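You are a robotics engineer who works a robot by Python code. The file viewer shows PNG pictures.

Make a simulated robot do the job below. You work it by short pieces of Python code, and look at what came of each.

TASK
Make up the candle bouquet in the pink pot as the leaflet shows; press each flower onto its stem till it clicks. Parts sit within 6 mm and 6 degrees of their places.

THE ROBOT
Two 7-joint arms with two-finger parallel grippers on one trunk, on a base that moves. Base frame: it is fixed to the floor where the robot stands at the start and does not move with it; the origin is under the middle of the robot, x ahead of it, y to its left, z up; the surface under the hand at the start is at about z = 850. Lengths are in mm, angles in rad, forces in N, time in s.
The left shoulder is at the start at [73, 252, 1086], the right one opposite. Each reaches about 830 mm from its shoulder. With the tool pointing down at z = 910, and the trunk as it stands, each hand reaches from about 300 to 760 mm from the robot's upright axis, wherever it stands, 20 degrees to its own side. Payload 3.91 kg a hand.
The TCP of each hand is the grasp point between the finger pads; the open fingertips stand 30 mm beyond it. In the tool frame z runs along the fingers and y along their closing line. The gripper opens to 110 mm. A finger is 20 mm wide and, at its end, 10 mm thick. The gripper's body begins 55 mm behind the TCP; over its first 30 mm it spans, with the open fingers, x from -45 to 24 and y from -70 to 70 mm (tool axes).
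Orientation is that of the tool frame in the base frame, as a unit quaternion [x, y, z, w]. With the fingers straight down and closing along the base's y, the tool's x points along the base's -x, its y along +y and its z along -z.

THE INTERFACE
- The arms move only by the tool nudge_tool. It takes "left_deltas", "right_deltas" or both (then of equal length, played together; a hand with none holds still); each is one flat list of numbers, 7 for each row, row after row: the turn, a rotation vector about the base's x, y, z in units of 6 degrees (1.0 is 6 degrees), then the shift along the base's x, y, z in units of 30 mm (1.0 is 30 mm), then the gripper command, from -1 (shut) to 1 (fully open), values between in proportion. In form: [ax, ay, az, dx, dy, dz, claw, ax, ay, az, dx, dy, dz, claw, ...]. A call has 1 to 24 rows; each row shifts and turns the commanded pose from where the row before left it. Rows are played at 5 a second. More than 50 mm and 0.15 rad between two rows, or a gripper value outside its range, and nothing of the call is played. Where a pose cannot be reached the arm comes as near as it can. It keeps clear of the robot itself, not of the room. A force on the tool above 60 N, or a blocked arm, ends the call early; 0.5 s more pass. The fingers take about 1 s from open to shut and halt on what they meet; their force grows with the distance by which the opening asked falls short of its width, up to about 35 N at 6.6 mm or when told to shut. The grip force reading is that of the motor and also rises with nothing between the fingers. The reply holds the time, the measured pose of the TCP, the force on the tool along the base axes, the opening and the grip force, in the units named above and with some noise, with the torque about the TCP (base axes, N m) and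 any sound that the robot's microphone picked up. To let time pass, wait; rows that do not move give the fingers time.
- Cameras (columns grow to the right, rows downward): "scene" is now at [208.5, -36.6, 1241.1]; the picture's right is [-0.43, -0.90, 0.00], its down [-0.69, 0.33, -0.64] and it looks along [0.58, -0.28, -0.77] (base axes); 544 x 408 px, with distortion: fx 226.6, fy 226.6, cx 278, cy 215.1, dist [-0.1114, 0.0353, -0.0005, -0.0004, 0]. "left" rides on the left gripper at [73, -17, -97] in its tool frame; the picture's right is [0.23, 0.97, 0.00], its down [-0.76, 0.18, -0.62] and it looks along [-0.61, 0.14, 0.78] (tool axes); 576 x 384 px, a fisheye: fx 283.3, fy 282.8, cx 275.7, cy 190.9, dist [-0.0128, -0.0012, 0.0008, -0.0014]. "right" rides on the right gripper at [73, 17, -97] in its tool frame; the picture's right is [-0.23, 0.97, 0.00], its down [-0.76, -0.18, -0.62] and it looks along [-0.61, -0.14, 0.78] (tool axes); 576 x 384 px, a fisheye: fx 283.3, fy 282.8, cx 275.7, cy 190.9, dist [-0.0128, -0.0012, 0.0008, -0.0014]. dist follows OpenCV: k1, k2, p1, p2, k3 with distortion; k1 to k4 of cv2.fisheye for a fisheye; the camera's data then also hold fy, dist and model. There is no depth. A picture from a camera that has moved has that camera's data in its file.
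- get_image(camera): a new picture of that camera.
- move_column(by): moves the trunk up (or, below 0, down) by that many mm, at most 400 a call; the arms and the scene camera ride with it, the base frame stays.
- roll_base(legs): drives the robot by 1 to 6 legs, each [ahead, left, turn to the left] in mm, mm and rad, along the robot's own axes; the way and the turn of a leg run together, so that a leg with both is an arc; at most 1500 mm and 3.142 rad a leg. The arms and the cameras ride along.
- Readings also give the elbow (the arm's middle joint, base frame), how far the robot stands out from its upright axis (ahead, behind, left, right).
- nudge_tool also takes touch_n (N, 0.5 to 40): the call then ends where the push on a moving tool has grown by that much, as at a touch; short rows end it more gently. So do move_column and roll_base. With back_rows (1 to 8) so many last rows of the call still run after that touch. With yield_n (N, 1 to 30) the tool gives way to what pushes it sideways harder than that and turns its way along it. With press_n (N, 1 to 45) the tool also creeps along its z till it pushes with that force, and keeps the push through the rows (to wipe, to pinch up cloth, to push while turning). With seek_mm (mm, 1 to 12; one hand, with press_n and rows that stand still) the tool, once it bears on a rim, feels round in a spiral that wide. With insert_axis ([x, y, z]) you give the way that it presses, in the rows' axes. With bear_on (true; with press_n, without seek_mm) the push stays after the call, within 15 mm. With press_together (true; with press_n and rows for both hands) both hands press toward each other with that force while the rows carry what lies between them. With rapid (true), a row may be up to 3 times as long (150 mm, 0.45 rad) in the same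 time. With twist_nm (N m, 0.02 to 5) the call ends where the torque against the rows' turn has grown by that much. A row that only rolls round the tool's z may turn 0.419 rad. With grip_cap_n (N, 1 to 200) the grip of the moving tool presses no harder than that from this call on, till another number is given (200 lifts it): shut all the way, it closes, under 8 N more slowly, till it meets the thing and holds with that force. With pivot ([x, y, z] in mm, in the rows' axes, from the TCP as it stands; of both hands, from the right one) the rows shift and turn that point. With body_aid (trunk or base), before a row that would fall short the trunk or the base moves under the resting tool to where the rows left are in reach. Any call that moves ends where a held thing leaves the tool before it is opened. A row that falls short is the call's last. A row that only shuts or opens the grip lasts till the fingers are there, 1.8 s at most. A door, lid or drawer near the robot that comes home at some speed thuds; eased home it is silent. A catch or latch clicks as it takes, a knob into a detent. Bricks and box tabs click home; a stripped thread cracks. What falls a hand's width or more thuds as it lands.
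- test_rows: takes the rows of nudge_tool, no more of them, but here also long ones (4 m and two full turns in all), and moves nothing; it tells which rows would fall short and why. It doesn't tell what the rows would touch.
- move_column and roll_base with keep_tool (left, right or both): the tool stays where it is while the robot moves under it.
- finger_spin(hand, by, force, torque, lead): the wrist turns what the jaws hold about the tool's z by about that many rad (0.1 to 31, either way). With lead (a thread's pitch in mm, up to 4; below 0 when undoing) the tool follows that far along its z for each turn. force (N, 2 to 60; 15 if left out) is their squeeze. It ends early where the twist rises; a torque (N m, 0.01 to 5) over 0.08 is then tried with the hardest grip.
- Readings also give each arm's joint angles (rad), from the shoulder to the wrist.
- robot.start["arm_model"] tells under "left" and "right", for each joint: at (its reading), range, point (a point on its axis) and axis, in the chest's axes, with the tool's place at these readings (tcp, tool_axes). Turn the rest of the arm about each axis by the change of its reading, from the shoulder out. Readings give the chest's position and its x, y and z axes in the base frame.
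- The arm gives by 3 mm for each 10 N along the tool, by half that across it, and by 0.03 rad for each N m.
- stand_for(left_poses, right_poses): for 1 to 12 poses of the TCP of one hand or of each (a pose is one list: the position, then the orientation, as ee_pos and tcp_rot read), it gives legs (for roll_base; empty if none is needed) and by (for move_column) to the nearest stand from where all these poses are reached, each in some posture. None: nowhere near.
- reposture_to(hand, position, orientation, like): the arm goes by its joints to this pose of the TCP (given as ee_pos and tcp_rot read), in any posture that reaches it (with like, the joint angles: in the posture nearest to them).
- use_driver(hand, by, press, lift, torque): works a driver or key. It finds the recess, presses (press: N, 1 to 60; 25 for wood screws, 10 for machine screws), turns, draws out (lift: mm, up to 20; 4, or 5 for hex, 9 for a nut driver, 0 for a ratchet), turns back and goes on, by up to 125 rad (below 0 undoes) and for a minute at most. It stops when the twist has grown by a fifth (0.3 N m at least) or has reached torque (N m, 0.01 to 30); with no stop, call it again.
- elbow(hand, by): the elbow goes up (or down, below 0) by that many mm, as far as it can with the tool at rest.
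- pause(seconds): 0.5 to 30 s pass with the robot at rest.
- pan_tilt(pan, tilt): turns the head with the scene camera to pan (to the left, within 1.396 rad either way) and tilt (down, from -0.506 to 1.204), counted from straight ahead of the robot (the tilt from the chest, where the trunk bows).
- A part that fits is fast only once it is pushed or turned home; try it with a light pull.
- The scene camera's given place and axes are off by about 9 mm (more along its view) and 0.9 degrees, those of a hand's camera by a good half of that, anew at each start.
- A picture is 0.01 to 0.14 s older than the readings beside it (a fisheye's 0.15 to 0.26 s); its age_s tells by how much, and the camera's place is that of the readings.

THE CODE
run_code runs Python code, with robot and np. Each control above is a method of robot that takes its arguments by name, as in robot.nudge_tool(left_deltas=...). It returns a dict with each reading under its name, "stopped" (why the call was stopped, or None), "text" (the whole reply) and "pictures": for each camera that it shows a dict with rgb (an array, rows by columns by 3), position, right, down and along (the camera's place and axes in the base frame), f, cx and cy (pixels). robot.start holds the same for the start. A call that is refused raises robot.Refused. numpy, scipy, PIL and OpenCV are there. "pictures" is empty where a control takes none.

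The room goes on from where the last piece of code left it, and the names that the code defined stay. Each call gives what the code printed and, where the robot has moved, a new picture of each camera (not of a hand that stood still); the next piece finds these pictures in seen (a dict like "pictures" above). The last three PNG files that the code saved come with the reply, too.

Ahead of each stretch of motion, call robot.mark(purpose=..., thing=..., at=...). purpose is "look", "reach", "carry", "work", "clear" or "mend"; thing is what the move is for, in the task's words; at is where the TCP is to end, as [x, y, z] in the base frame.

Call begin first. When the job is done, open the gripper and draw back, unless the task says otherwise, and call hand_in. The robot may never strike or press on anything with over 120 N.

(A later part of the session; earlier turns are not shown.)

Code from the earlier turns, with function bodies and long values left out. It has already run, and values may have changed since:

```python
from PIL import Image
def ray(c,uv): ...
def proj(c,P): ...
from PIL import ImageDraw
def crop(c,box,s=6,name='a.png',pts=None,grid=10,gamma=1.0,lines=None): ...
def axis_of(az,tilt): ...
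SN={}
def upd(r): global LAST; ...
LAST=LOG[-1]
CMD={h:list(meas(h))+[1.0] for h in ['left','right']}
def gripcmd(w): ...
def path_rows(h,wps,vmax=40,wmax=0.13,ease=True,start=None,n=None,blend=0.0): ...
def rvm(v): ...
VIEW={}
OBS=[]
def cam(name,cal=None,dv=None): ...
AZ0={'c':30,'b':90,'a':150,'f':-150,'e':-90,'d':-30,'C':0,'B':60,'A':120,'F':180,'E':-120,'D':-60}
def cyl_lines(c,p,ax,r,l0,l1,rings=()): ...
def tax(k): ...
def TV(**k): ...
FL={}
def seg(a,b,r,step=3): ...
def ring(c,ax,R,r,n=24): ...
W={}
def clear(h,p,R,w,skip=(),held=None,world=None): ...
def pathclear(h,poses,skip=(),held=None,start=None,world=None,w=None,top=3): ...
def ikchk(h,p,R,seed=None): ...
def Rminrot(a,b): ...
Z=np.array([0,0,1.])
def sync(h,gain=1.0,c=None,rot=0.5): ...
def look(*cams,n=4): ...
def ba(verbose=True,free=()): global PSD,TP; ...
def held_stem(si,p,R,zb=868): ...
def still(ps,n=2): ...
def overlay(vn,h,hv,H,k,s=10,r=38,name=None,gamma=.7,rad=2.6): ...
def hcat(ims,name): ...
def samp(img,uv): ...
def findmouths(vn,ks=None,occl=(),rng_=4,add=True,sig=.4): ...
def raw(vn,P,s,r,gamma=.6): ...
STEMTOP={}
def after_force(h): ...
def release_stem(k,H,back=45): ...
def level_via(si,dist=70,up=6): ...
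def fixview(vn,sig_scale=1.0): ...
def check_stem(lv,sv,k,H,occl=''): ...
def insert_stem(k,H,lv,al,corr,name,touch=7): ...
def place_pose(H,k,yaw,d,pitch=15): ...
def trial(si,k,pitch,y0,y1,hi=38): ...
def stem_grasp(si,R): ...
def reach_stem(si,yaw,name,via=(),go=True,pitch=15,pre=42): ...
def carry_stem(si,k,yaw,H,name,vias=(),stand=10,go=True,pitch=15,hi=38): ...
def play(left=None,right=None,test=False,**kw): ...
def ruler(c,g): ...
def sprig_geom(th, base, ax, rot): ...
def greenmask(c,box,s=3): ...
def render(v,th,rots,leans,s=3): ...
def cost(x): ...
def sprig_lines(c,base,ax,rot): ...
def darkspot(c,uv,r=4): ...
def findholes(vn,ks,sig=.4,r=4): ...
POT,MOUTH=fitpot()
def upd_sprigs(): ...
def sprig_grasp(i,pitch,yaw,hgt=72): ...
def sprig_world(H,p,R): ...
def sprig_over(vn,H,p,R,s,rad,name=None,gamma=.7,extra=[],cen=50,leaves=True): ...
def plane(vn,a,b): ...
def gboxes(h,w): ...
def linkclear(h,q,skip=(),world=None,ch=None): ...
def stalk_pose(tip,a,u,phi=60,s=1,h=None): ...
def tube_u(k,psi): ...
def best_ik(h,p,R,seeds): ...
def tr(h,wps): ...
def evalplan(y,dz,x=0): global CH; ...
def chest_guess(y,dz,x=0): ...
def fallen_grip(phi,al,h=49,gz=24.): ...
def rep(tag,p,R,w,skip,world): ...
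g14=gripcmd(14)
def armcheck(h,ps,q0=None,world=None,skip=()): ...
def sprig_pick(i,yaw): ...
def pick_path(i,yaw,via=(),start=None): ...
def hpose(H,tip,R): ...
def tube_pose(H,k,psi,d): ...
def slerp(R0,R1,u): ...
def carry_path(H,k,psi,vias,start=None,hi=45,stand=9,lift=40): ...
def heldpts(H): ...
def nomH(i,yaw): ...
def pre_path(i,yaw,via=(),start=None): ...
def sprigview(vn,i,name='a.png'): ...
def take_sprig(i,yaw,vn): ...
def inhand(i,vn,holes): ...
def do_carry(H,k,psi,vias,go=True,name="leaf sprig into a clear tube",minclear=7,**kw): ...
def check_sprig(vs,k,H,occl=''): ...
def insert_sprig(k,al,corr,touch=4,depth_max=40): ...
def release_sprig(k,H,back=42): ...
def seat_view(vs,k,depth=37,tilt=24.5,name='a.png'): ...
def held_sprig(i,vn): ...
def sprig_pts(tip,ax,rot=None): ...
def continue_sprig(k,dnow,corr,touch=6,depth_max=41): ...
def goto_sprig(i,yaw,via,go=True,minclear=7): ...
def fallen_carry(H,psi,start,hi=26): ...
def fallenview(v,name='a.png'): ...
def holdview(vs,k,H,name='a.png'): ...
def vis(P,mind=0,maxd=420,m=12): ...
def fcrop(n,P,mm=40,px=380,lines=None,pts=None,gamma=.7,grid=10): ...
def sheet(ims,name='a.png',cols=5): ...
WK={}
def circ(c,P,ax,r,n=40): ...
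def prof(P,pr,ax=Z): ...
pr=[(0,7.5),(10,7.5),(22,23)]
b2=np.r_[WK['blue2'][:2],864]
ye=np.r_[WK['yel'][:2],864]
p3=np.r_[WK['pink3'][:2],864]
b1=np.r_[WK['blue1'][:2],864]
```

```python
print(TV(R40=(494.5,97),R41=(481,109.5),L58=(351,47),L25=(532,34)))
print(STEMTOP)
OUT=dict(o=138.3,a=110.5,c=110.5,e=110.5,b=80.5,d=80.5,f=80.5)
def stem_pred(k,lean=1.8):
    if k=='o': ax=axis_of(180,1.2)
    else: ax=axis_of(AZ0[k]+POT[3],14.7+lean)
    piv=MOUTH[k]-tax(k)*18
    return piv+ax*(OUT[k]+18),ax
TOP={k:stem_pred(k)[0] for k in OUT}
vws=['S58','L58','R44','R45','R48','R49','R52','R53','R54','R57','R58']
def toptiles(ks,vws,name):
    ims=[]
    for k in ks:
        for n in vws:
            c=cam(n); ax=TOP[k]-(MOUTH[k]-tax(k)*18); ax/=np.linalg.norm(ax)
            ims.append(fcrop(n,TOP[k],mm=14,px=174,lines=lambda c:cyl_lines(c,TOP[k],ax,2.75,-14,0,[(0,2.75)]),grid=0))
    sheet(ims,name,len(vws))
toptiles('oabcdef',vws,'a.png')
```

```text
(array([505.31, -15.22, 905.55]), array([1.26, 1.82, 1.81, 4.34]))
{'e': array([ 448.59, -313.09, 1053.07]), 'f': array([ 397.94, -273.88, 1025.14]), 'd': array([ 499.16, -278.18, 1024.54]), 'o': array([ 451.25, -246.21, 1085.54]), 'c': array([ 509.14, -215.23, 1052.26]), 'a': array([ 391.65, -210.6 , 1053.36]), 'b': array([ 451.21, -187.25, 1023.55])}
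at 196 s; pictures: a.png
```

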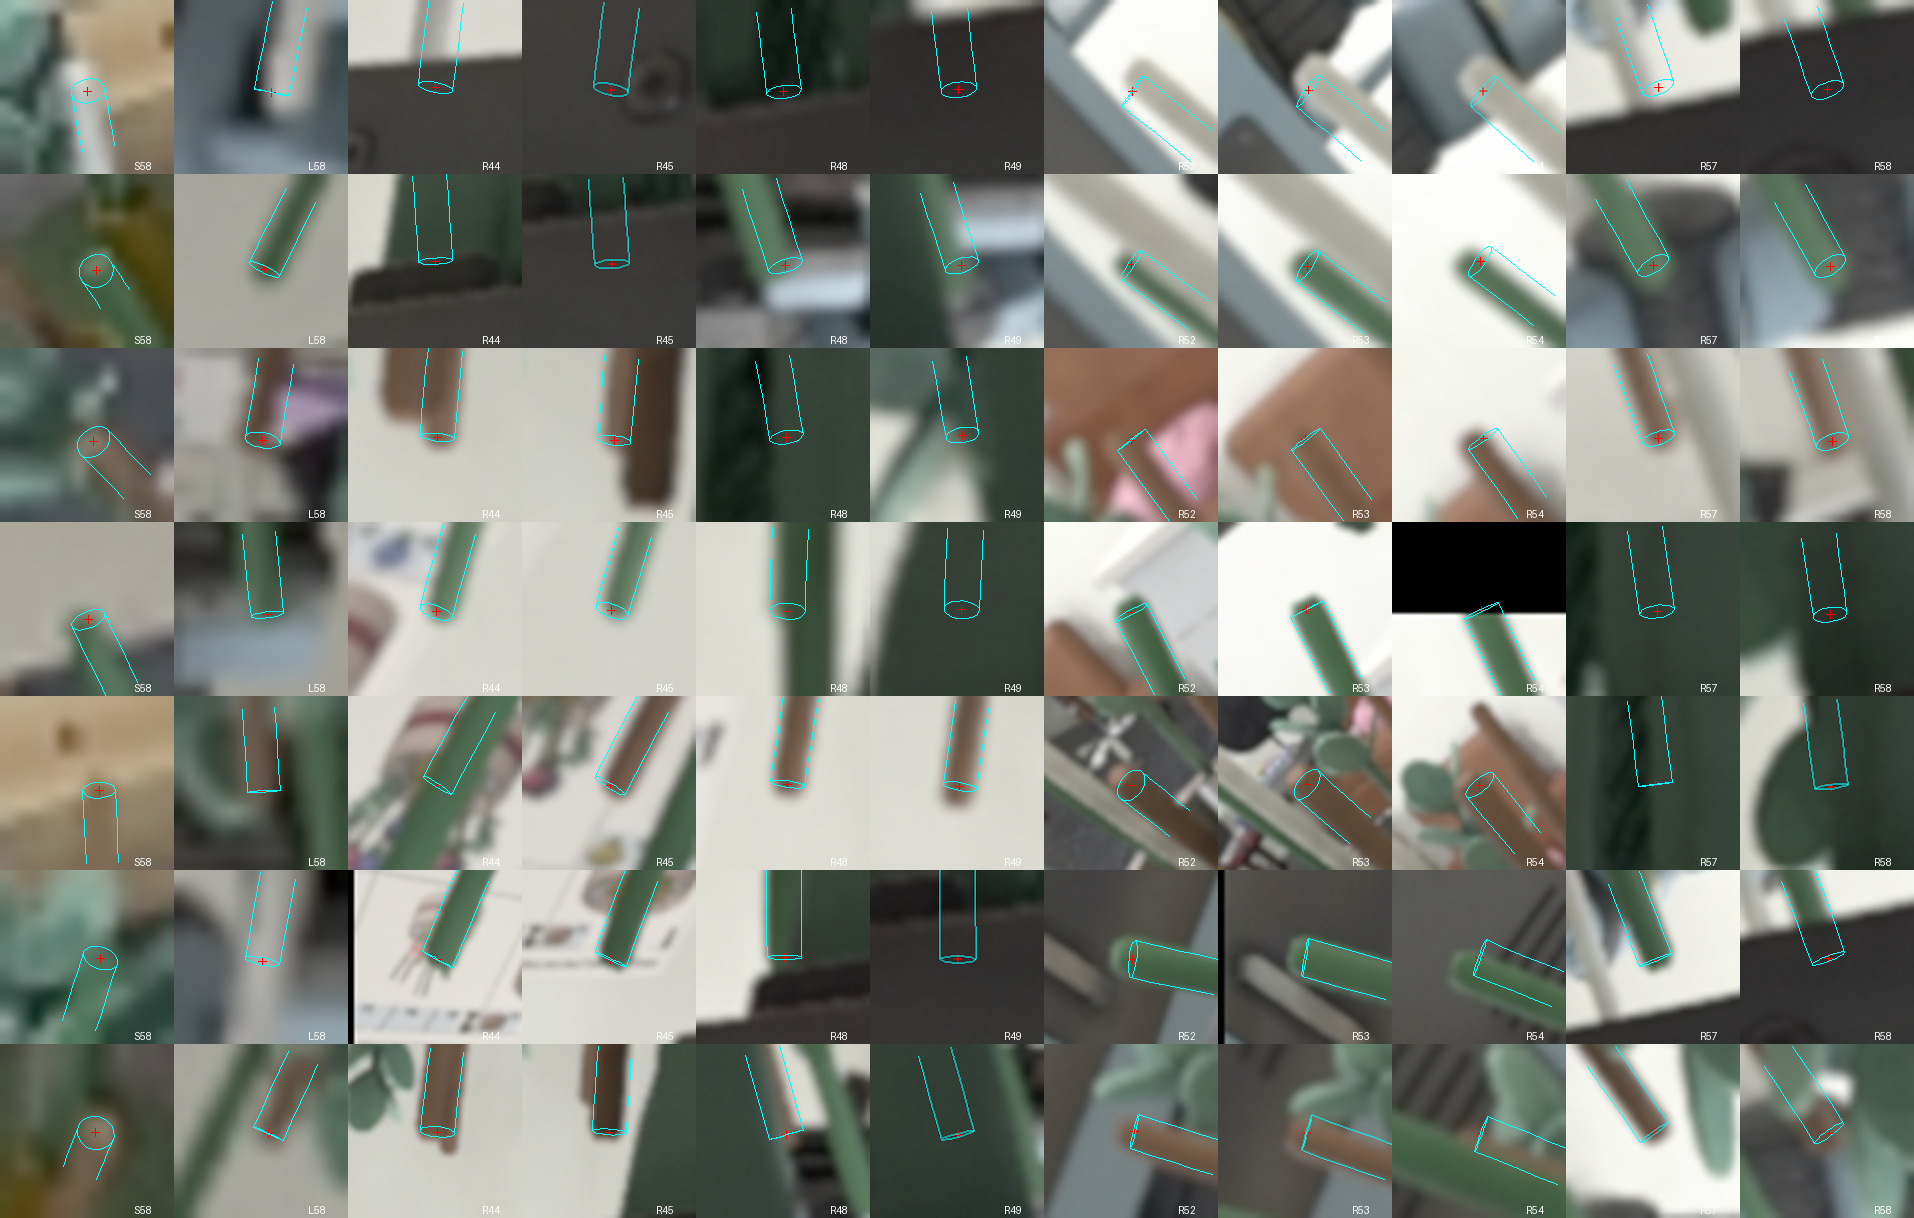

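```python
for k in OUT: OUT[k]+=1.5
SAXS={k:stem_pred(k)[1] for k in OUT}; TOP={k:stem_pred(k)[0] for k in OUT}
SAXS['o']=axis_of(180,.3); TOP['o']=MOUTH['o']+SAXS['o']*140.5
HG=43.0
def Raxial(ax,xaz):
    # tool z = -ax, tool x toward azimuth xaz (before tilting)
    x=axis_of(xaz,90); z=-Z; R=np.array([x,np.cross(z,x),z]).T; return Rminrot(Z,ax)@R
def fpose(k,xaz,gap): return TOP[k]+SAXS[k]*(HG+gap),Raxial(SAXS[k],xaz)
qR=np.array(LAST['right_joint angles']); qL=np.array(LAST['left_joint angles']); print(qR,qL)
for h,ks,seeds in (('right','dec',[qR,[1.8,.63,-2.1,1.4,1.9,-.5,.5],[1.3,.9,-1.3,1.4,1.,-1.,.5],[1.5,.8,-1.2,1.4,1.5,-1.4,0]]),('left','fabo',[qL,[1.5,.8,-1.2,1.4,1.5,-1.4,0],[1.8,.63,-2.1,1.4,1.9,-.5,.5]])):
    for k in ks:
        az=0 if k=='o' else AZ0[k]+POT[3]
        for d in (90,180,270,0):
            p,R=fpose(k,az+d,25); b=best_ik(h,p,R,seeds)
            print(h,k,round((az+d)%360),None if b is None else (round(b[0],2),b[1].round(2)), tr(h,[(p,R,0)])[:150])
```

```text
[ 1.12  0.85 -1.07  1.37  2.25 -1.23 -1.27] [ 1.42  1.06 -1.21  1.6   2.21 -1.37 -1.28]
right d 58 (np.float64(0.13), array([ 1.98,  0.42, -1.88,  1.24,  2.12, -1.5 ,  2.87])) right hand would fall short: row 1 (row 1: joint 6, 7 at its end (1 is at the shoulder); short by 19.0 mm and 0.401 rad; another posture of the arm re
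right d 148 (np.float64(0.39), array([ 1.85,  0.44, -1.66,  1.24,  1.95, -1.62,  1.36])) every row is in reach
right d 238 (np.float64(0.38), array([ 1.83,  0.44, -1.63,  1.24,  1.93, -1.63, -0.21])) every row is in reach
right d 328 (np.float64(0.36), array([ 1.81,  0.44, -1.59,  1.24,  1.9 , -1.65, -1.77])) every row is in reach
right e 358 (np.float64(0.57), array([ 1.82,  0.85, -1.49,  1.85,  1.79, -1.43, -2.1 ])) every row is in reach
right e 88 (np.float64(0.43), array([ 2.03,  0.85, -1.77,  1.85,  1.9 , -1.29,  2.57])) every row is in reach
right e 178 (np.float64(0.63), array([ 1.91,  0.86, -1.61,  1.85,  1.84, -1.37,  1.02])) every row is in reach
right e 268 (np.float64(0.61), array([ 1.87,  0.86, -1.56,  1.85,  1.82, -1.39, -0.54])) every row is in reach
right c 118 (np.float64(0.19), array([ 1.94,  0.03, -1.78,  0.86,  1.93, -1.81,  1.9 ])) every row is in reach
right c 208 (np.float64(0.18), array([ 1.93,  0.03, -1.75,  0.86,  1.91, -1.83,  0.34])) every row is in reach
right c 298 (np.float64(0.18), array([ 1.92,  0.03, -1.74,  0.86,  1.9 , -1.83, -1.23])) every row is in reach
right c 28 (np.float64(0.14), array([ 1.88,  0.04, -1.65,  0.86,  1.81, -1.87, -2.79])) every row is in reach
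left f 298 (np.float64(0.16), array([ 1.98, -0.24, -1.71,  1.45,  1.57, -1.57, -2.56])) every row is in reach
left f 28 (np.float64(0.16), array([ 1.97, -0.24, -1.7 ,  1.45,  1.56, -1.58, -0.99])) every row is in reach
left f 118 (np.float64(0.16), array([ 1.97, -0.24, -1.7 ,  1.45,  1.56, -1.58,  0.58])) every row is in reach
left f 208 (np.float64(0.17), array([ 1.94, -0.23, -1.67,  1.45,  1.52, -1.62,  2.15])) every row is in reach
left a 238 (np.float64(0.27), array([ 1.81,  0.19, -1.46,  1.91,  1.4 , -1.55,  2.73])) every row is in reach
left a 328 (np.float64(0.6), array([ 1.95,  0.2 , -1.6 ,  1.91,  1.49, -1.41, -1.96])) every row is in reach
left a 58 (np.float64(0.6), array([ 1.95,  0.2 , -1.6 ,  1.91,  1.49, -1.4 , -0.39])) every row is in reach
left a 148 (np.float64(0.6), array([ 1.94,  0.2 , -1.59,  1.91,  1.49, -1.41,  1.18])) every row is in reach
left b 178 (np.float64(0.71), array([ 1.85,  0.31, -1.61,  1.6 ,  1.75, -1.28,  1.24])) every row is in reach
left b 268 (np.float64(0.25), array([ 2.02,  0.28, -1.85,  1.6 ,  1.94, -1.1 ,  2.75])) left hand would fall short: row 1 (row 1: joint 7 at its end (1 is at the shoulder); short by 57.0 mm and 0.611 rad; another posture of the arm reache
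left b 358 (np.float64(0.67), array([ 1.79,  0.31, -1.54,  1.6 ,  1.69, -1.34, -1.9 ])) every row is in reach
left b 88 (np.float64(0.7), array([ 1.82,  0.31, -1.58,  1.6 ,  1.72, -1.31, -0.33])) every row is in reach
left o 90 (np.float64(0.3), array([ 1.99, -0.1 , -1.58,  1.18,  1.79, -1.63, -0.28])) every row is in reach
left o 180 (np.float64(0.3), array([ 1.98, -0.1 , -1.57,  1.18,  1.79, -1.63,  1.29])) every row is in reach
left o 270 (np.float64(0.19), array([ 2.12, -0.12, -1.78,  1.18,  2.  , -1.49,  2.82])) left hand would fall short: row 1 (row 1: joint 7 at its end (1 is at the shoulder); short by 59.0 mm and 0.489 rad; another posture of the arm reache
left o 0 (np.float64(0.3), array([ 1.98, -0.1 , -1.57,  1.18,  1.78, -1.63, -1.85])) every row is in reach
at 196 s; pictures: scene
```

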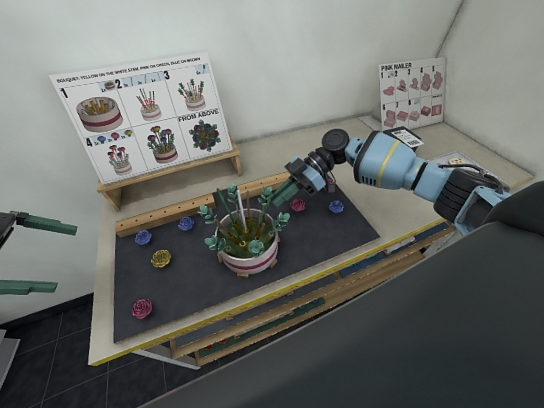

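```python
print({k:(len(v_),) for k,v_ in W.items()})
for k in OUT: W['stem'+k]=seg(MOUTH[k],TOP[k],2.9)
FLB={k:np.r_[FL[k][:2],864.] for k in FL}
for k in ('blue1','blue2','blue3'): FLB[k][:2]=WK[k][:2]
FLB['yel'][:2]=[505.2,-15.4]; FLB['pink3'][:2]=[551.5,-571.5]
for k in ('blue1','blue2','yel','pink1'): FLB[k][2]=863.
FR={k:(25.5 if k=='yel' else 22.5) for k in FL}
def flw(base,ax,R):
    ax=np.array(ax,float); return np.r_[ring(base+ax*25,ax,R-9,9,12),seg(base+ax*6,base+ax*28,7.5),seg(base+ax*34,base+ax*42,1.5)]
for k in FLB: W[k]=flw(FLB[k],Z,FR[k])
def pickpose(n,xaz,up=0): return FLB[n]+Z*(HG+up),Raxial(Z,xaz)
g62=gripcmd(62); g56=gripcmd(56)
p,R,_=CMD['right']; z=R[:,2]; print(p,z,R[:,0])
pg,Rg=pickpose('pink2',282)
via=[(p-z*24+[0,0,4],R,g14),(np.array([508,-425,1000.]),slerp(R,Rg,.65),g62),(pg+Z*66,Rg,g62),(pg+Z*42,Rg,g62)]
ps=path_rows('right',via,vmax=30,wmax=.12,blend=.5); print(len(ps),pathclear('right',ps+[(pg,Rg,g62)],top=6),armcheck('right',ps+[(pg,Rg,g62)]),tr('right',ps+[(pg,Rg,g62)]))
```

```text
{'blue1': (22,), 'blue2': (22,), 'yel': (22,), 'pink1': (22,), 'pink2': (22,), 'blue3': (22,), 'pink3': (22,), 'pot': (600,), 'tubeo': (24,), 'tubec': (24,), 'tubeb': (24,), 'tubea': (24,), 'tubef': (24,), 'tubee': (24,), 'tubed': (24,), 'tubeC': (24,), 'tubeB': (24,), 'tubeA': (24,), 'tubeF': (24,), 'tubeE': (24,), 'tubeD': (24,), 'racks': (795,), 'leaflet': (658,), 'steme': (38,), 'stemf': (28,), 'stemd': (28,), 'stemo': (48,), 'stemc': (38,), 'stema': (38,), 'stemb': (28,), 'sprB': (91,), 'sprA': (91,), 'sprF': (91,), 'sprE': (91,), 'sprC': (91,), 'sprD': (91,)}
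[ 487.06 -365.4   987.91] [-0.08  0.88 -0.48] [-0.17 -0.48 -0.86]
13 [(1.6, 'sprD', 'tip-', 0), (2.7, 'sprD', 'tip+', 0), (8.6, 'pink2', 'tip+', 13), (8.6, 'pink2', 'tip-', 13), (11.0, 'mat', 'tip+', 13), (11.0, 'mat', 'tip-', 13)] {'margin': (0.49, 'j6', 10), 'link': (63, 'sprD', 'fore', 13), 'bad': [], 'q': array([ 1.4 ,  0.74, -1.47,  1.42,  1.33, -1.39, -1.09])} every row is in reach
at 196 s; pictures: scene
```

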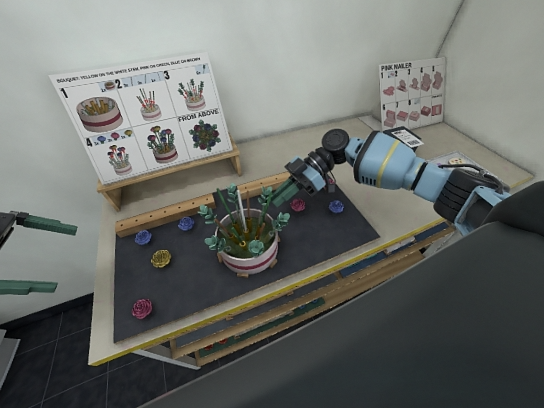

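```python
robot.mark(purpose="reach",thing="pink candle flower",at=[float(x) for x in pg])
r=play(right=still(ps,2)); print(r['right_elbow'],linkclear('right',r['right_joint angles'])[:2])
vs=look('right','left','scene'); v=vs[0]
PR={'p':[(0,7.5),(25,22.5)],'y':[(0,7.5),(25,25.5)]}
def flview(v,n,name='a.png',mm=45,px=900):
    B=FLB[n]; fcrop(v,B+Z*28,mm=mm,px=px,lines=prof(B,[(0,7.5),(25,FR[n])]),pts=[B+Z*42,B+Z*34]).save(name)
findholes(v,['g1','g2','g3','g4','g5','g6'],r=5); 
if any(o[0]==v for o in OBS): print(fixview(v))
flview(v,'pink2')
```

```text
t 199.0 stopped: None
right pos [ 515.9 -431.8  948.8] cmd-err [ 0.66  2.89 -0.2 ] rot err [ 0.    0.   -0.23] F [-0.5, 0.2, 1.1] M [0.01, -0.01, -0.01] w 61.4 gf 0.0 q [1.47, 0.766, -1.459, 1.482, 1.374, -1.463, -1.066]
  >> right joints allow a turn about the tool's z of: [4.363, -1.92]
[265.5, -607.2, 1176.9] [(93.64284931937485, 'sprD', 'fore'), (97.85943224030734, 'steme', 'fore')]
views ['R59', 'L59', 'S59']
R59 {'g1': (0.4, -0.5), 'g2': (0.6, -0.4), 'g3': (0.8, 0.1), 'g4': (0.9, 0.1)}
[ 0.1  -0.36  0.67  0.01 -0.02  0.  ]
at 199 s; pictures: scene, right, a.png
```

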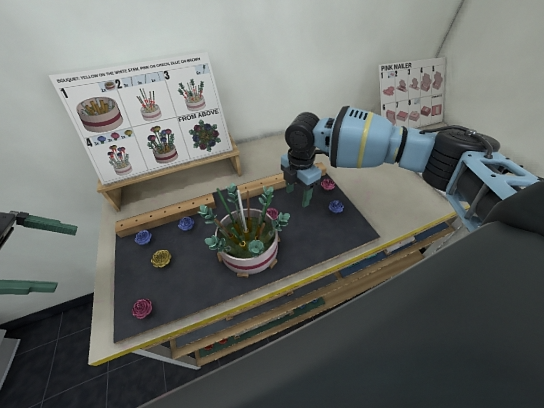

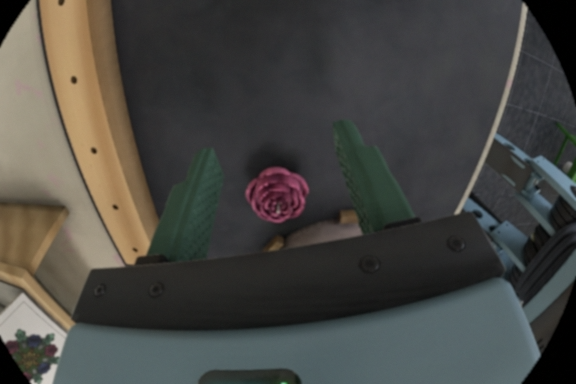

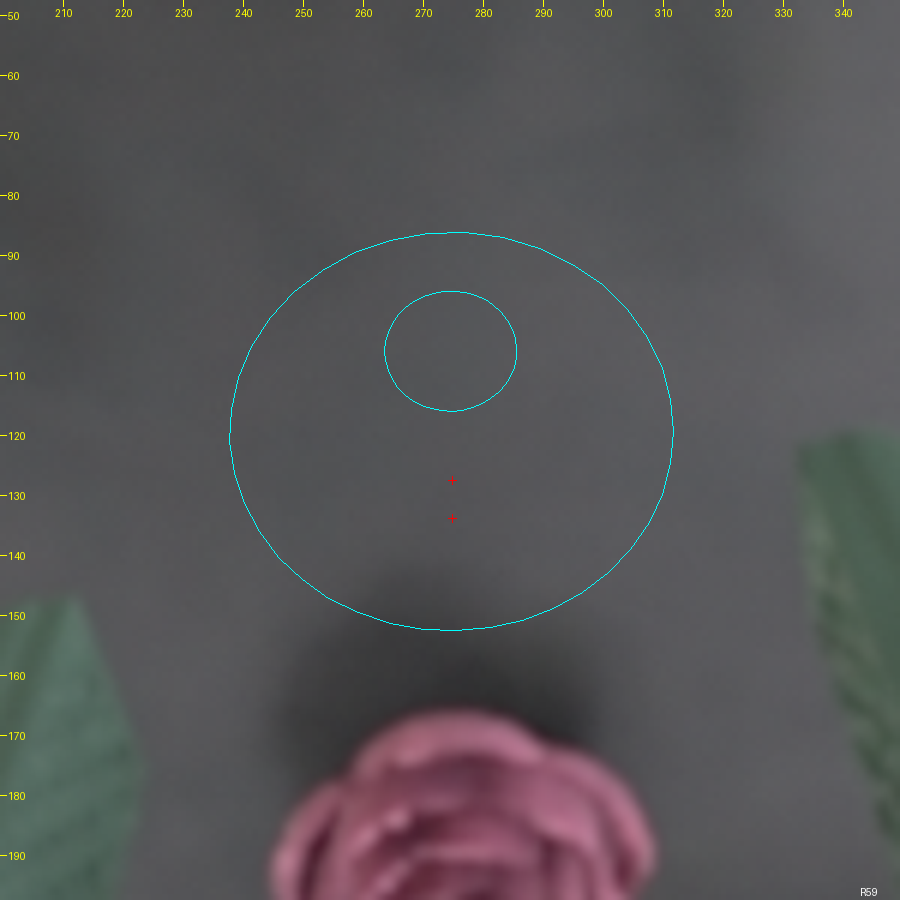

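```python
print(r['text'][-700:])
hcat([crop(cam(n),(110,140,370,330),3.6,None,gamma=.8) for n in ('S58','S59')],'a.png')
hcat([crop(cam('R59'),(227,150,327,250),8,None,gamma=.7,grid=5),crop(cam('S59'),(255,195,295,235),20,None,gamma=.7,grid=5)],'b.png')
hcat([crop(cam(n),(200,0,480,220),3.3,None,gamma=.8) for n in ('L58','L59')],'c.png')
```

```text
1197.2]
right_ee_pos: [515.9, -431.8, 948.8]
right_tcp_rot: [0.776, -0.631, 0.0, 0.0]
right_wrist_force: [-0.5, 0.2, 1.1]
right_mean force: [0.26, 0.07, -0.75]
right_moment: [0.01, -0.01, -0.01]
right_grip_width: 61.4
right_finger_force: 0.0
right_joint angles: [1.47, 0.766, -1.459, 1.482, 1.374, -1.463, -1.066]
right_elbow: [265.5, -607.2, 1176.9]
right joints allow a turn about the tool's z of: [4.363, -1.92]
trunk travel left (down, up): [-500.0, 14.0]
robot x, y, heading: [-1.9, -152.7, -0.009]
stands out: [576.0, 280.0, 600.0, 532.0]
chest position: [-3.7, -147.7, 1250.9]
chest axes: [[0.9827, -0.0029, -0.185], [0.003, 1.0, 0.0], [0.185, -0.0005, 0.9827]]
head pan, tilt: [-0.445, 0.878]
at 199 s; pictures: a.png, b.png, c.png
```

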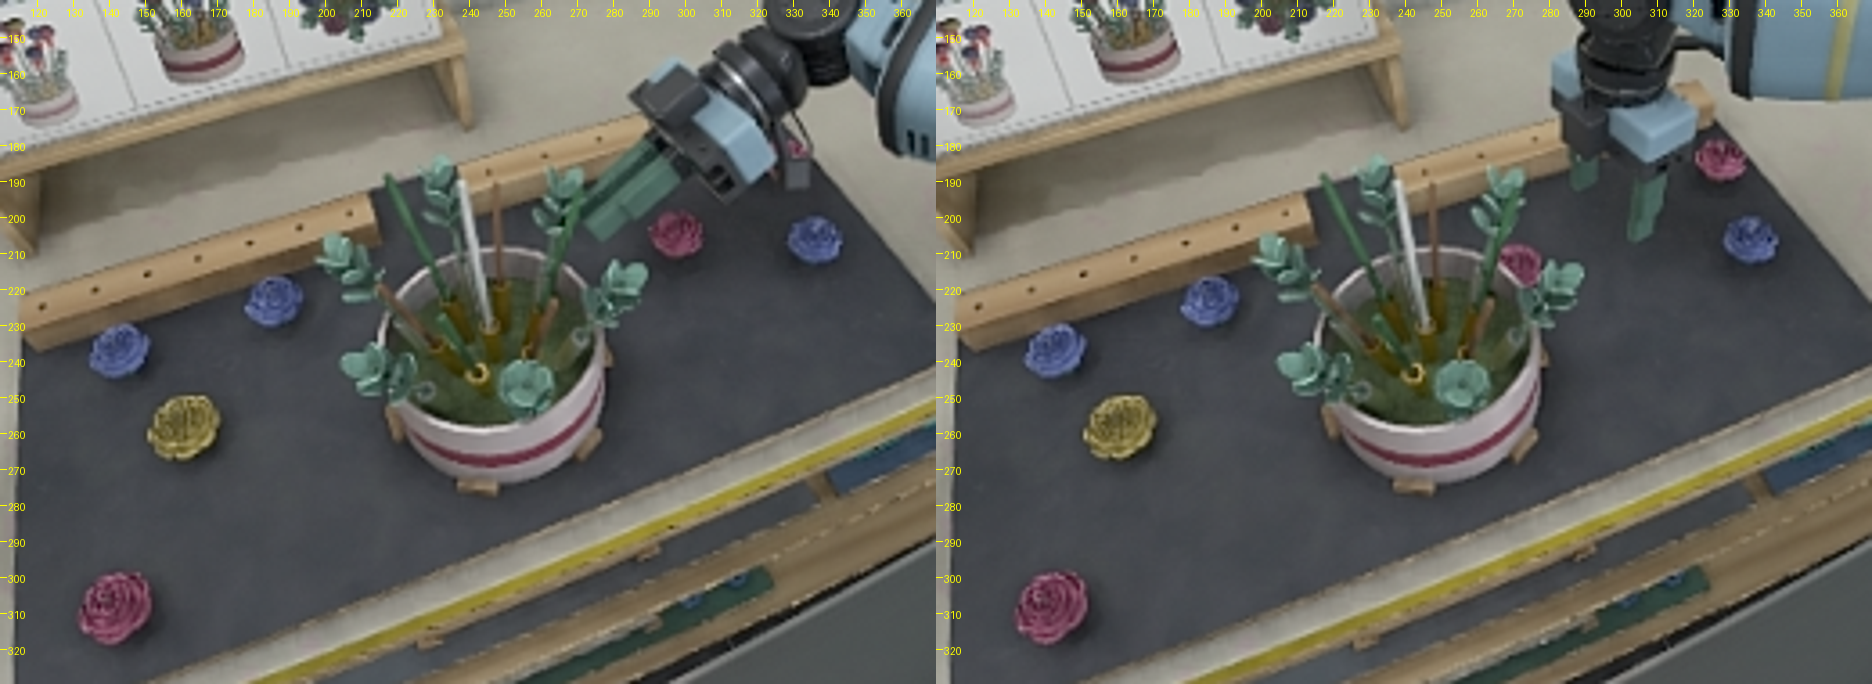

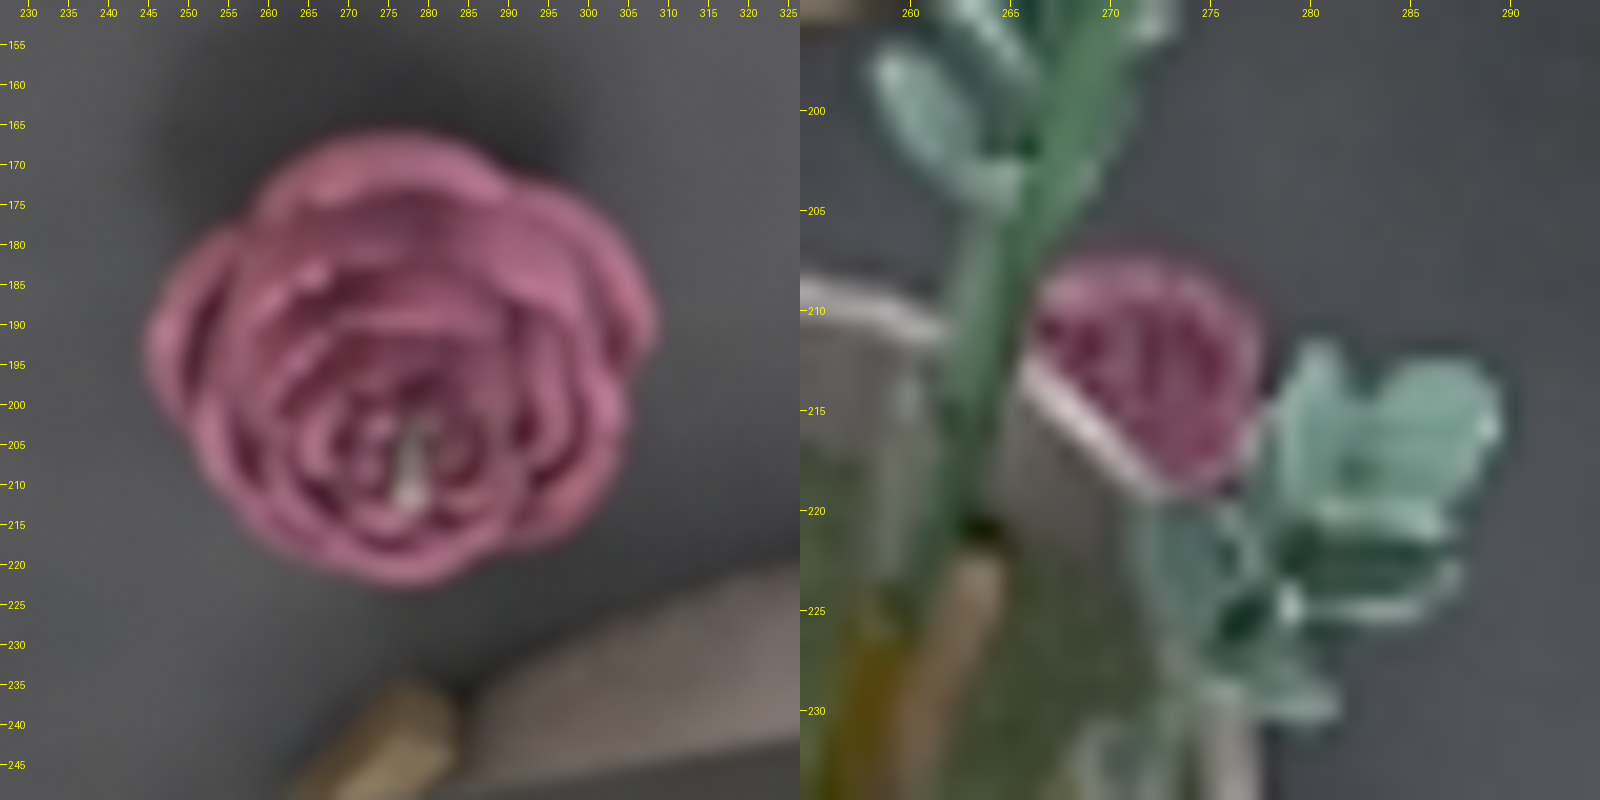

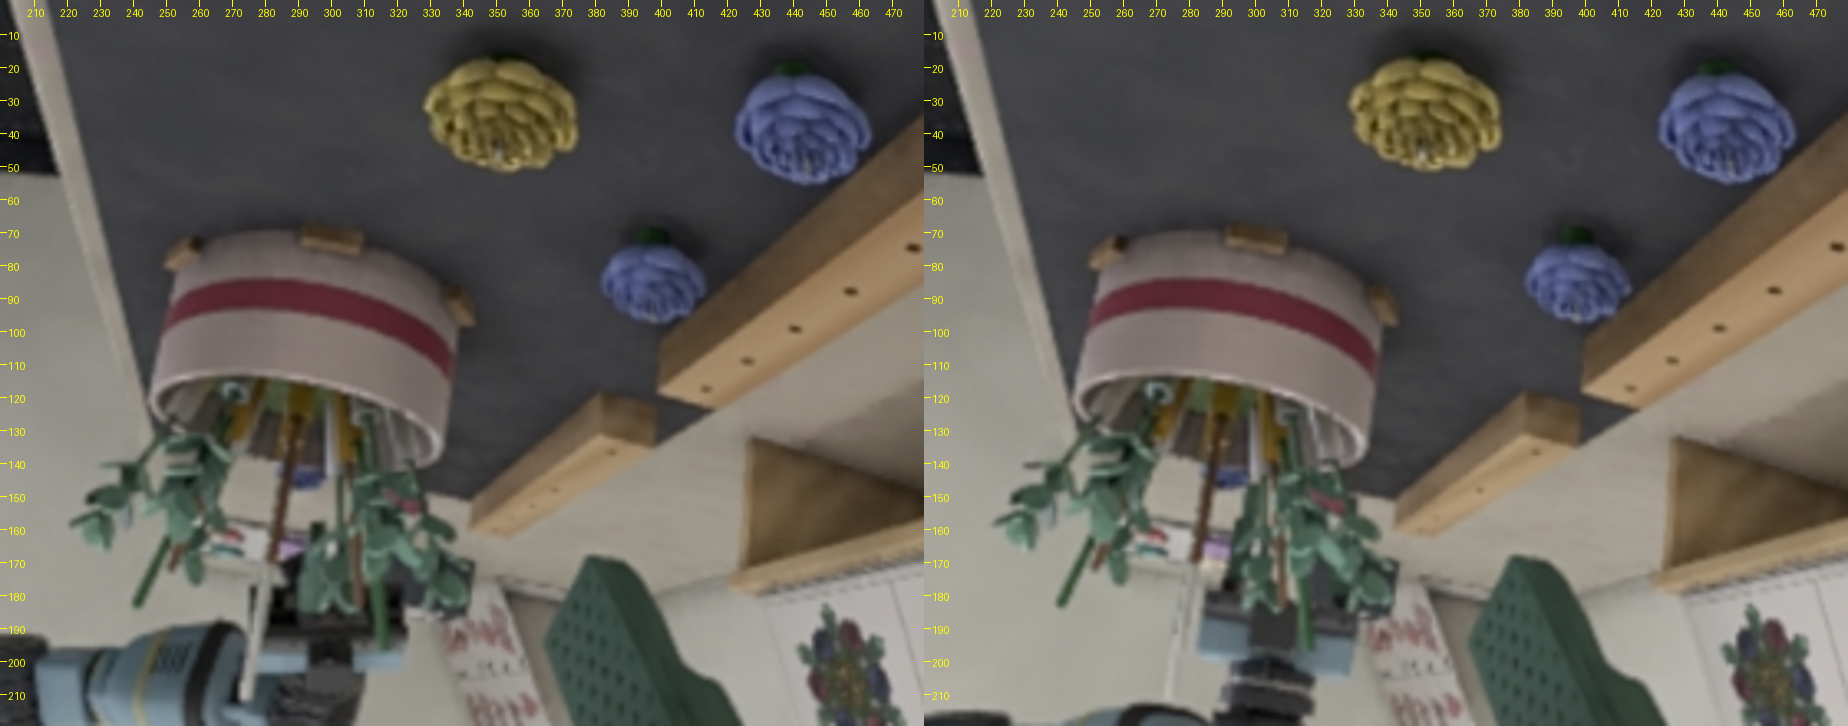

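```python
def onz(n,uv,z):
    c=cam(n); d=ray(c,np.array(uv,float)); d=np.array(d).reshape(-1); return c['position']+d*(z-c['position'][2])/d[2]
print(onz('R59',(277.5,211.5),906),onz('S59',(270.8,213.4),889)); print(TV(R59=(276.5,194.5),S59=(270.8,213.4)))
FLB['pink2'][:2]=onz('R59',(277.5,211.5),906)[:2]; W['pink2']=flw(FLB['pink2'],Z,22.5); print(FLB['pink2'])
B=FLB['pink2']; sheet([fcrop(n,B+Z*28,mm=40,px=700,lines=prof(B,[(0,7.5),(25,22.5)]),pts=[B+Z*42,B+Z*34]) for n in ('R59','S59')],'a.png',2)
print(W['sprD'][:,:3].min(0),W['sprD'][:,:3].max(0))
for xaz in (250,270,282,300,320):
  for tilt in (0,10,20,30):
    R0=Raxial(Z,xaz); Rt=R0@rvm(np.array([0,-np.radians(tilt),0])); c0=B+Z*25
    pt=c0-Rt[:,2]*18
    print(xaz,tilt,Rt[:,2].round(2),[(round(float(c[0]),1),)+c[1:] for c in clear('right',pt,Rt,58,skip=['pink2'])[:4]])
```

```text
[ 514.85 -376.08  906.  ] [ 514.63 -344.31  889.  ]
(array([ 521.45, -353.61,  868.76]), array([9.51, 2.55]))
[ 514.85 -376.08  864.  ]
[ 472.17 -347.    910.71] [ 509.27 -290.48 1024.77]
250 0 [ 0.  0. -1.] [(-2.2, 'sprD', 'body'), (-2.2, 'sprD', 'upper'), (6.2, 'sprD', 'wrist'), (11.0, 'mat', 'tip+')]
250 10 [ 0.06  0.16 -0.98] [(-1.0, 'sprD', 'body'), (-1.0, 'sprD', 'upper'), (9.4, 'mat', 'tip+'), (9.4, 'mat', 'tip-')]
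250 20 [ 0.12  0.32 -0.94] [(8.3, 'mat', 'tip+'), (8.3, 'mat', 'tip-'), (10.6, 'sprD', 'body'), (12.3, 'sprD', 'upper')]
250 30 [ 0.17  0.47 -0.87] [(7.6, 'mat', 'tip+'), (7.6, 'mat', 'tip-'), (24.0, 'sprD', 'body'), (28.4, 'pot', 'tip+')]
270 0 [ 0.  0. -1.] [(-1.7, 'sprD', 'upper'), (-1.0, 'sprD', 'body'), (7.6, 'sprD', 'wrist'), (11.0, 'mat', 'tip+')]
270 10 [ 0.    0.17 -0.98] [(1.3, 'sprD', 'upper'), (6.5, 'sprD', 'body'), (9.4, 'mat', 'tip+'), (9.4, 'mat', 'tip-')]
270 20 [ 0.    0.34 -0.94] [(8.3, 'mat', 'tip+'), (8.3, 'mat', 'tip-'), (20.9, 'sprD', 'upper'), (22.2, 'sprD', 'body')]
270 30 [ 0.    0.5  -0.87] [(7.6, 'mat', 'tip+'), (7.6, 'mat', 'tip-'), (33.6, 'mat', 'fin+'), (33.6, 'mat', 'fin-')]
282 0 [ 0.  0. -1.] [(-1.0, 'sprD', 'body'), (-1.0, 'sprD', 'upper'), (9.4, 'sprD', 'wrist'), (11.0, 'mat', 'tip+')]
282 10 [-0.04  0.17 -0.98] [(4.3, 'sprD', 'upper'), (9.4, 'mat', 'tip+'), (9.4, 'mat', 'tip-'), (10.1, 'sprD', 'body')]
282 20 [-0.07  0.33 -0.94] [(8.3, 'mat', 'tip+'), (8.3, 'mat', 'tip-'), (23.8, 'sprD', 'upper'), (26.3, 'sprD', 'body')]
282 30 [-0.1   0.49 -0.87] [(7.6, 'mat', 'tip+'), (7.6, 'mat', 'tip-'), (33.6, 'mat', 'fin+'), (33.6, 'mat', 'fin-')]
300 0 [ 0.  0. -1.] [(-1.0, 'sprD', 'upper'), (-0.6, 'sprD', 'body'), (11.0, 'mat', 'tip+'), (11.0, 'mat', 'tip-')]
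300 10 [-0.09  0.15 -0.98] [(5.2, 'sprD', 'upper'), (9.4, 'mat', 'tip+'), (9.4, 'mat', 'tip-'), (11.3, 'sprD', 'body')]
300 20 [-0.17  0.3  -0.94] [(8.3, 'mat', 'tip+'), (8.3, 'mat', 'tip-'), (24.7, 'sprD', 'upper'), (27.6, 'sprD', 'body')]
300 30 [-0.25  0.43 -0.87] [(7.6, 'mat', 'tip+'), (7.6, 'mat', 'tip-'), (33.6, 'mat', 'fin+'), (33.6, 'mat', 'fin-')]
320 0 [ 0.  0. -1.] [(-1.6, 'sprD', 'upper'), (-1.0, 'sprD', 'body'), (8.0, 'sprD', 'wrist'), (11.0, 'mat', 'tip+')]
320 10 [-0.13  0.11 -0.98] [(1.1, 'sprD', 'upper'), (6.6, 'sprD', 'body'), (9.4, 'mat', 'tip+'), (9.4, 'mat', 'tip-')]
320 20 [-0.26  0.22 -0.94] [(8.3, 'mat', 'tip+'), (8.3, 'mat', 'tip-'), (20.8, 'sprD', 'upper'), (22.7, 'sprD', 'body')]
320 30 [-0.38  0.32 -0.87] [(7.6, 'mat', 'tip+'), (7.6, 'mat', 'tip-'), (33.6, 'mat', 'fin+'), (33.6, 'mat', 'fin-')]
at 199 s; pictures: a.png
```

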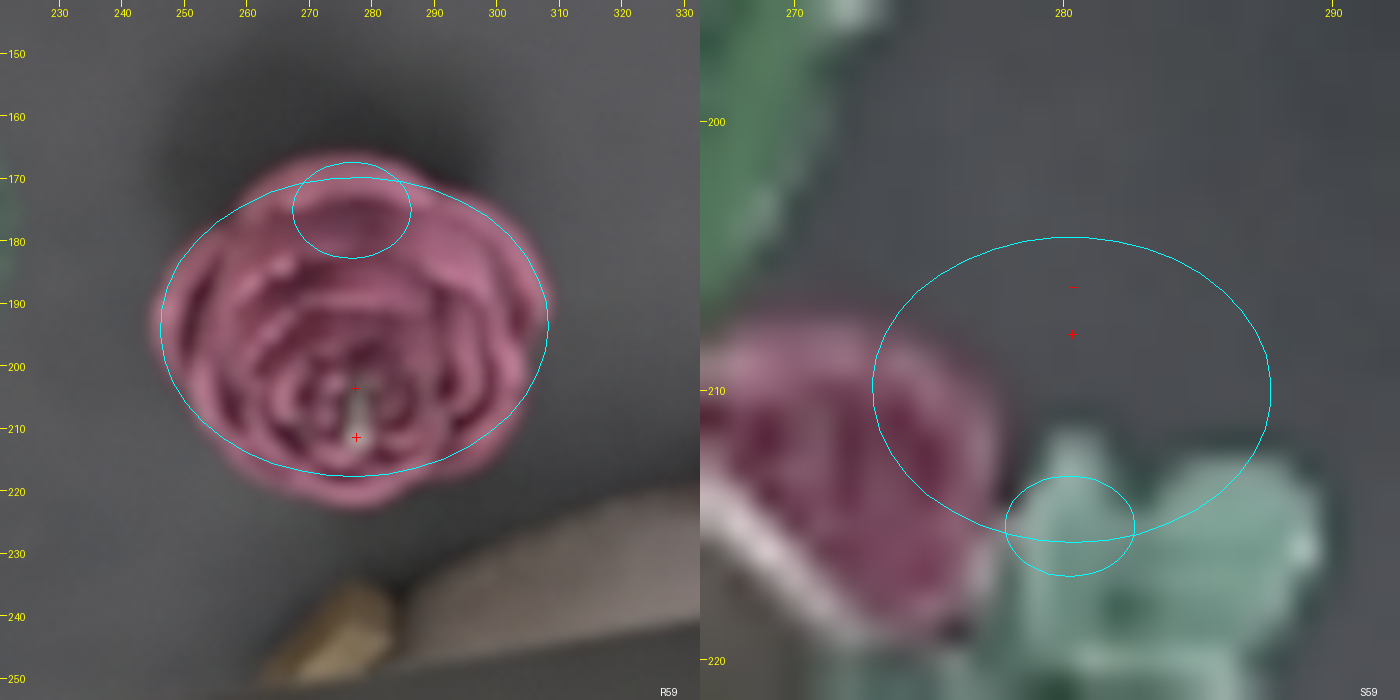

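```python
r=upd(robot.pause(seconds=1.0)); print([l for l in r['text'].split('\n') if 'sound' in l.lower() or 'time' in l.lower() or 'heard' in l.lower()])
vs=look('right','left','scene'); v=vs[0]
findholes(v,['g1','g2','g3','g4'],r=5); print(fixview(v))
hcat([crop(cam(v),(200,140,360,290),5.4,None,gamma=.7,grid=10),crop(cam(vs[2]),(235,180,315,255),10.8,None,gamma=.7,grid=5)],'b.png')
```

```text
['time: 200.2']
views ['R60', 'L60', 'S60']
R60 {'g1': (0.3, -0.3), 'g2': (0.5, -0.1), 'g3': (0.7, 0.3), 'g4': (0.9, 0.4)}
[ 0.07 -0.48  0.54  0.   -0.01  0.  ]
at 200 s; pictures: scene, b.png
```

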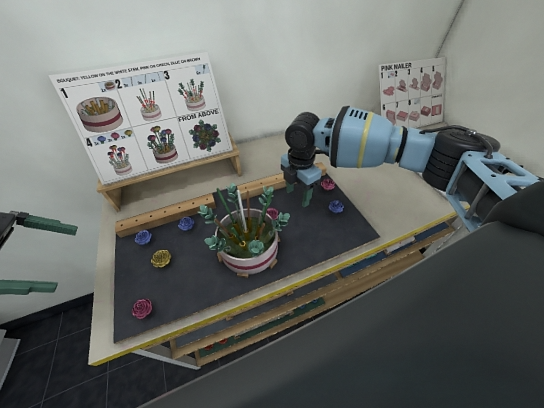

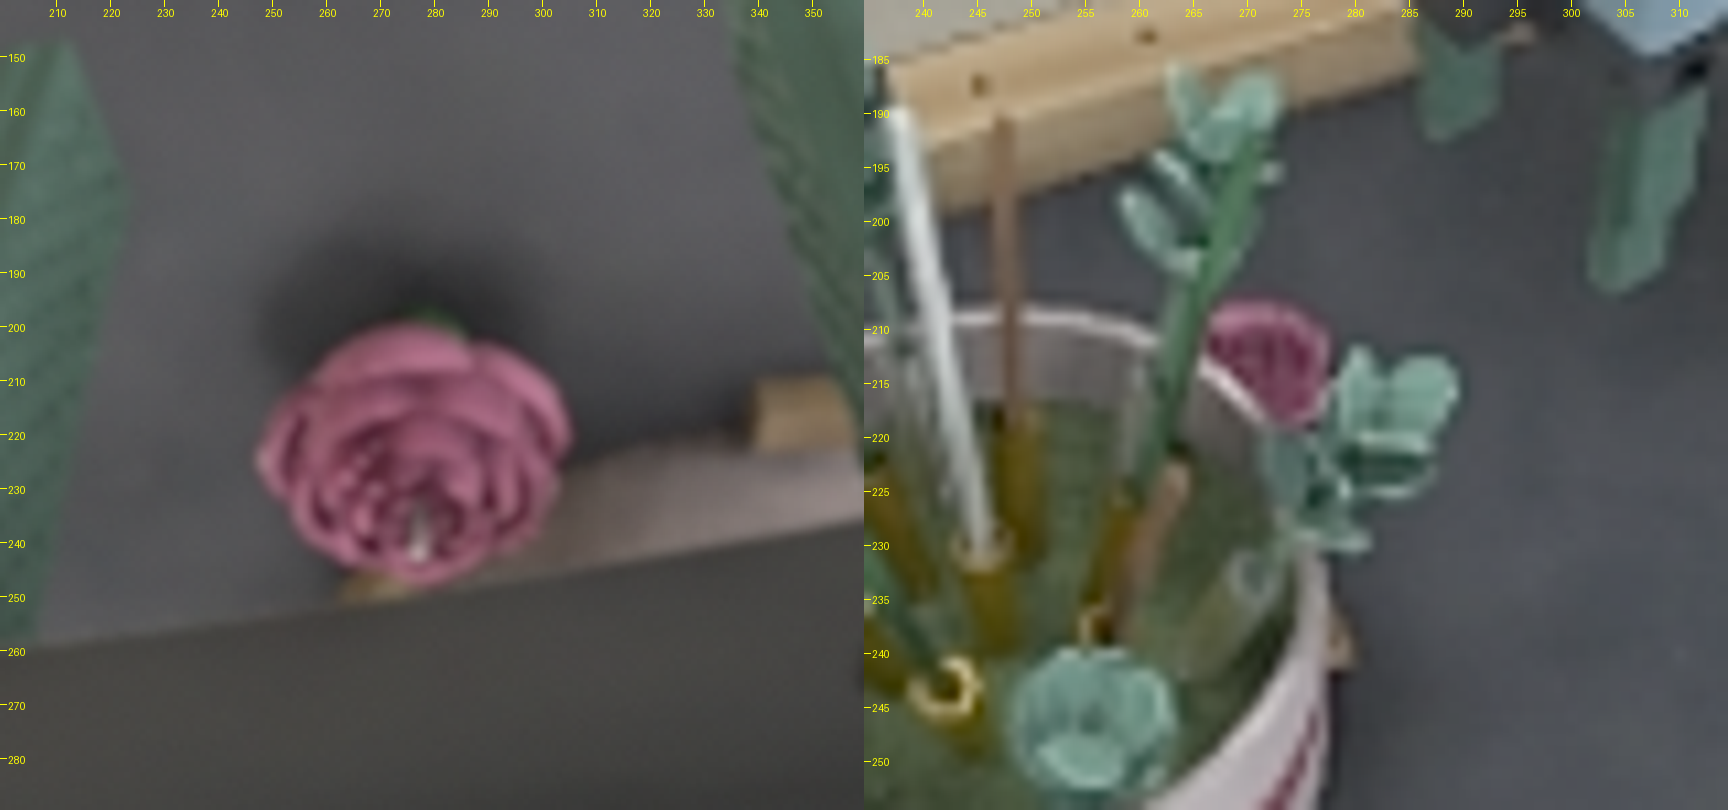

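```python
print(onz('R60',(277,242),906),onz('S60',(270.3,213.4),889),TV(R60=(276.2,225),S60=(270.3,213.4)))
FLB['pink2'][:2]=onz('R60',(277,242),906)[:2]; W['pink2']=flw(FLB['pink2'],Z,22.5); B=FLB['pink2']
sheet([fcrop(n,B+Z*28,mm=40,px=700,lines=prof(B,[(0,7.5),(25,22.5)]),pts=[B+Z*42,B+Z*34]) for n in ('R60','S60')],'a.png',2)
def tiltpose(B,ax,xaz,tilt,back=0,hc=25,gz=18):
    Rt=Raxial(ax,xaz)@rvm(np.array([0,-np.radians(tilt),0])); return B+np.array(ax)*hc-Rt[:,2]*(gz+back),Rt
for xaz in (270,282,295,310):
  for tilt in (30,35,40,45):
    pt,Rt=tiltpose(B,Z,xaz,tilt)
    print(xaz,tilt,Rt[:,2].round(2),[(round(float(c[0]),1),)+c[1:] for c in clear('right',pt,Rt,60,skip=['pink2']) if c[1]!='mat' or c[2] in('tip+','cam')][:5])
```

```text
[ 515.79 -344.51  906.  ] [ 515.27 -342.96  889.  ] (array([ 516.4 , -343.57,  887.22]), array([0.25, 0.07]))
270 30 [ 0.    0.5  -0.87] [(6.2, 'sprD', 'body'), (7.6, 'mat', 'tip+'), (8.4, 'pot', 'tip+'), (11.1, 'sprD', 'upper'), (20.5, 'pot', 'fin+')]
270 35 [ 0.    0.57 -0.82] [(7.4, 'mat', 'tip+'), (8.6, 'pot', 'tip+'), (12.9, 'sprD', 'body'), (20.4, 'sprD', 'upper'), (22.2, 'pot', 'fin+')]
270 40 [ 0.    0.64 -0.77] [(7.4, 'mat', 'tip+'), (9.0, 'pot', 'tip+'), (20.2, 'sprD', 'body'), (24.0, 'pot', 'fin+'), (29.7, 'sprD', 'upper')]
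270 45 [ 0.    0.71 -0.71] [(7.4, 'mat', 'tip+'), (9.6, 'pot', 'tip+'), (24.4, 'mat', 'cam'), (25.7, 'pot', 'fin+'), (26.5, 'blue3', 'cam')]
282 30 [-0.1   0.49 -0.87] [(7.6, 'mat', 'tip+'), (10.7, 'sprD', 'body'), (14.6, 'sprD', 'upper'), (15.8, 'pot', 'tip+'), (30.3, 'pot', 'fin+')]
282 35 [-0.12  0.56 -0.82] [(7.4, 'mat', 'tip+'), (15.7, 'pot', 'tip+'), (17.8, 'sprD', 'body'), (23.7, 'sprD', 'upper'), (32.1, 'pot', 'fin+')]
282 40 [-0.13  0.63 -0.77] [(7.4, 'mat', 'tip+'), (15.9, 'pot', 'tip+'), (25.2, 'sprD', 'body'), (33.3, 'sprD', 'upper'), (33.9, 'pot', 'fin+')]
282 45 [-0.15  0.69 -0.71] [(7.4, 'mat', 'tip+'), (16.1, 'pot', 'tip+'), (24.4, 'mat', 'cam'), (32.7, 'sprD', 'body'), (35.7, 'pot', 'fin+')]
295 30 [-0.21  0.45 -0.87] [(7.6, 'mat', 'tip+'), (14.7, 'sprD', 'body'), (17.7, 'sprD', 'upper'), (23.5, 'pot', 'tip+'), (33.6, 'pot', 'tip-')]
295 35 [-0.24  0.52 -0.82] [(7.4, 'mat', 'tip+'), (22.0, 'sprD', 'body'), (23.3, 'pot', 'tip+'), (26.9, 'sprD', 'upper'), (33.4, 'pot', 'tip-')]
295 40 [-0.27  0.58 -0.77] [(7.4, 'mat', 'tip+'), (23.3, 'pot', 'tip+'), (29.4, 'sprD', 'body'), (33.4, 'pot', 'tip-'), (36.6, 'mat', 'cam')]
295 45 [-0.3   0.64 -0.71] [(7.4, 'mat', 'tip+'), (23.4, 'pot', 'tip+'), (24.4, 'mat', 'cam'), (33.4, 'pot', 'tip-'), (36.9, 'sprD', 'body')]
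310 30 [-0.32  0.38 -0.87] [(7.6, 'mat', 'tip+'), (17.2, 'sprD', 'body'), (20.2, 'sprD', 'upper'), (25.1, 'pot', 'tip-'), (31.9, 'pot', 'tip+')]
310 35 [-0.37  0.44 -0.82] [(7.4, 'mat', 'tip+'), (24.5, 'sprD', 'body'), (24.9, 'pot', 'tip-'), (29.5, 'sprD', 'upper'), (31.7, 'pot', 'tip+')]
310 40 [-0.41  0.49 -0.77] [(7.4, 'mat', 'tip+'), (23.3, 'racks', 'cam'), (24.9, 'pot', 'tip-'), (31.6, 'pot', 'tip+'), (32.0, 'sprD', 'body')]
310 45 [-0.45  0.54 -0.71] [(7.4, 'mat', 'tip+'), (16.1, 'racks', 'cam'), (24.4, 'mat', 'cam'), (25.0, 'pot', 'tip-'), (31.7, 'pot', 'tip+')]
at 200 s; pictures: a.png
```

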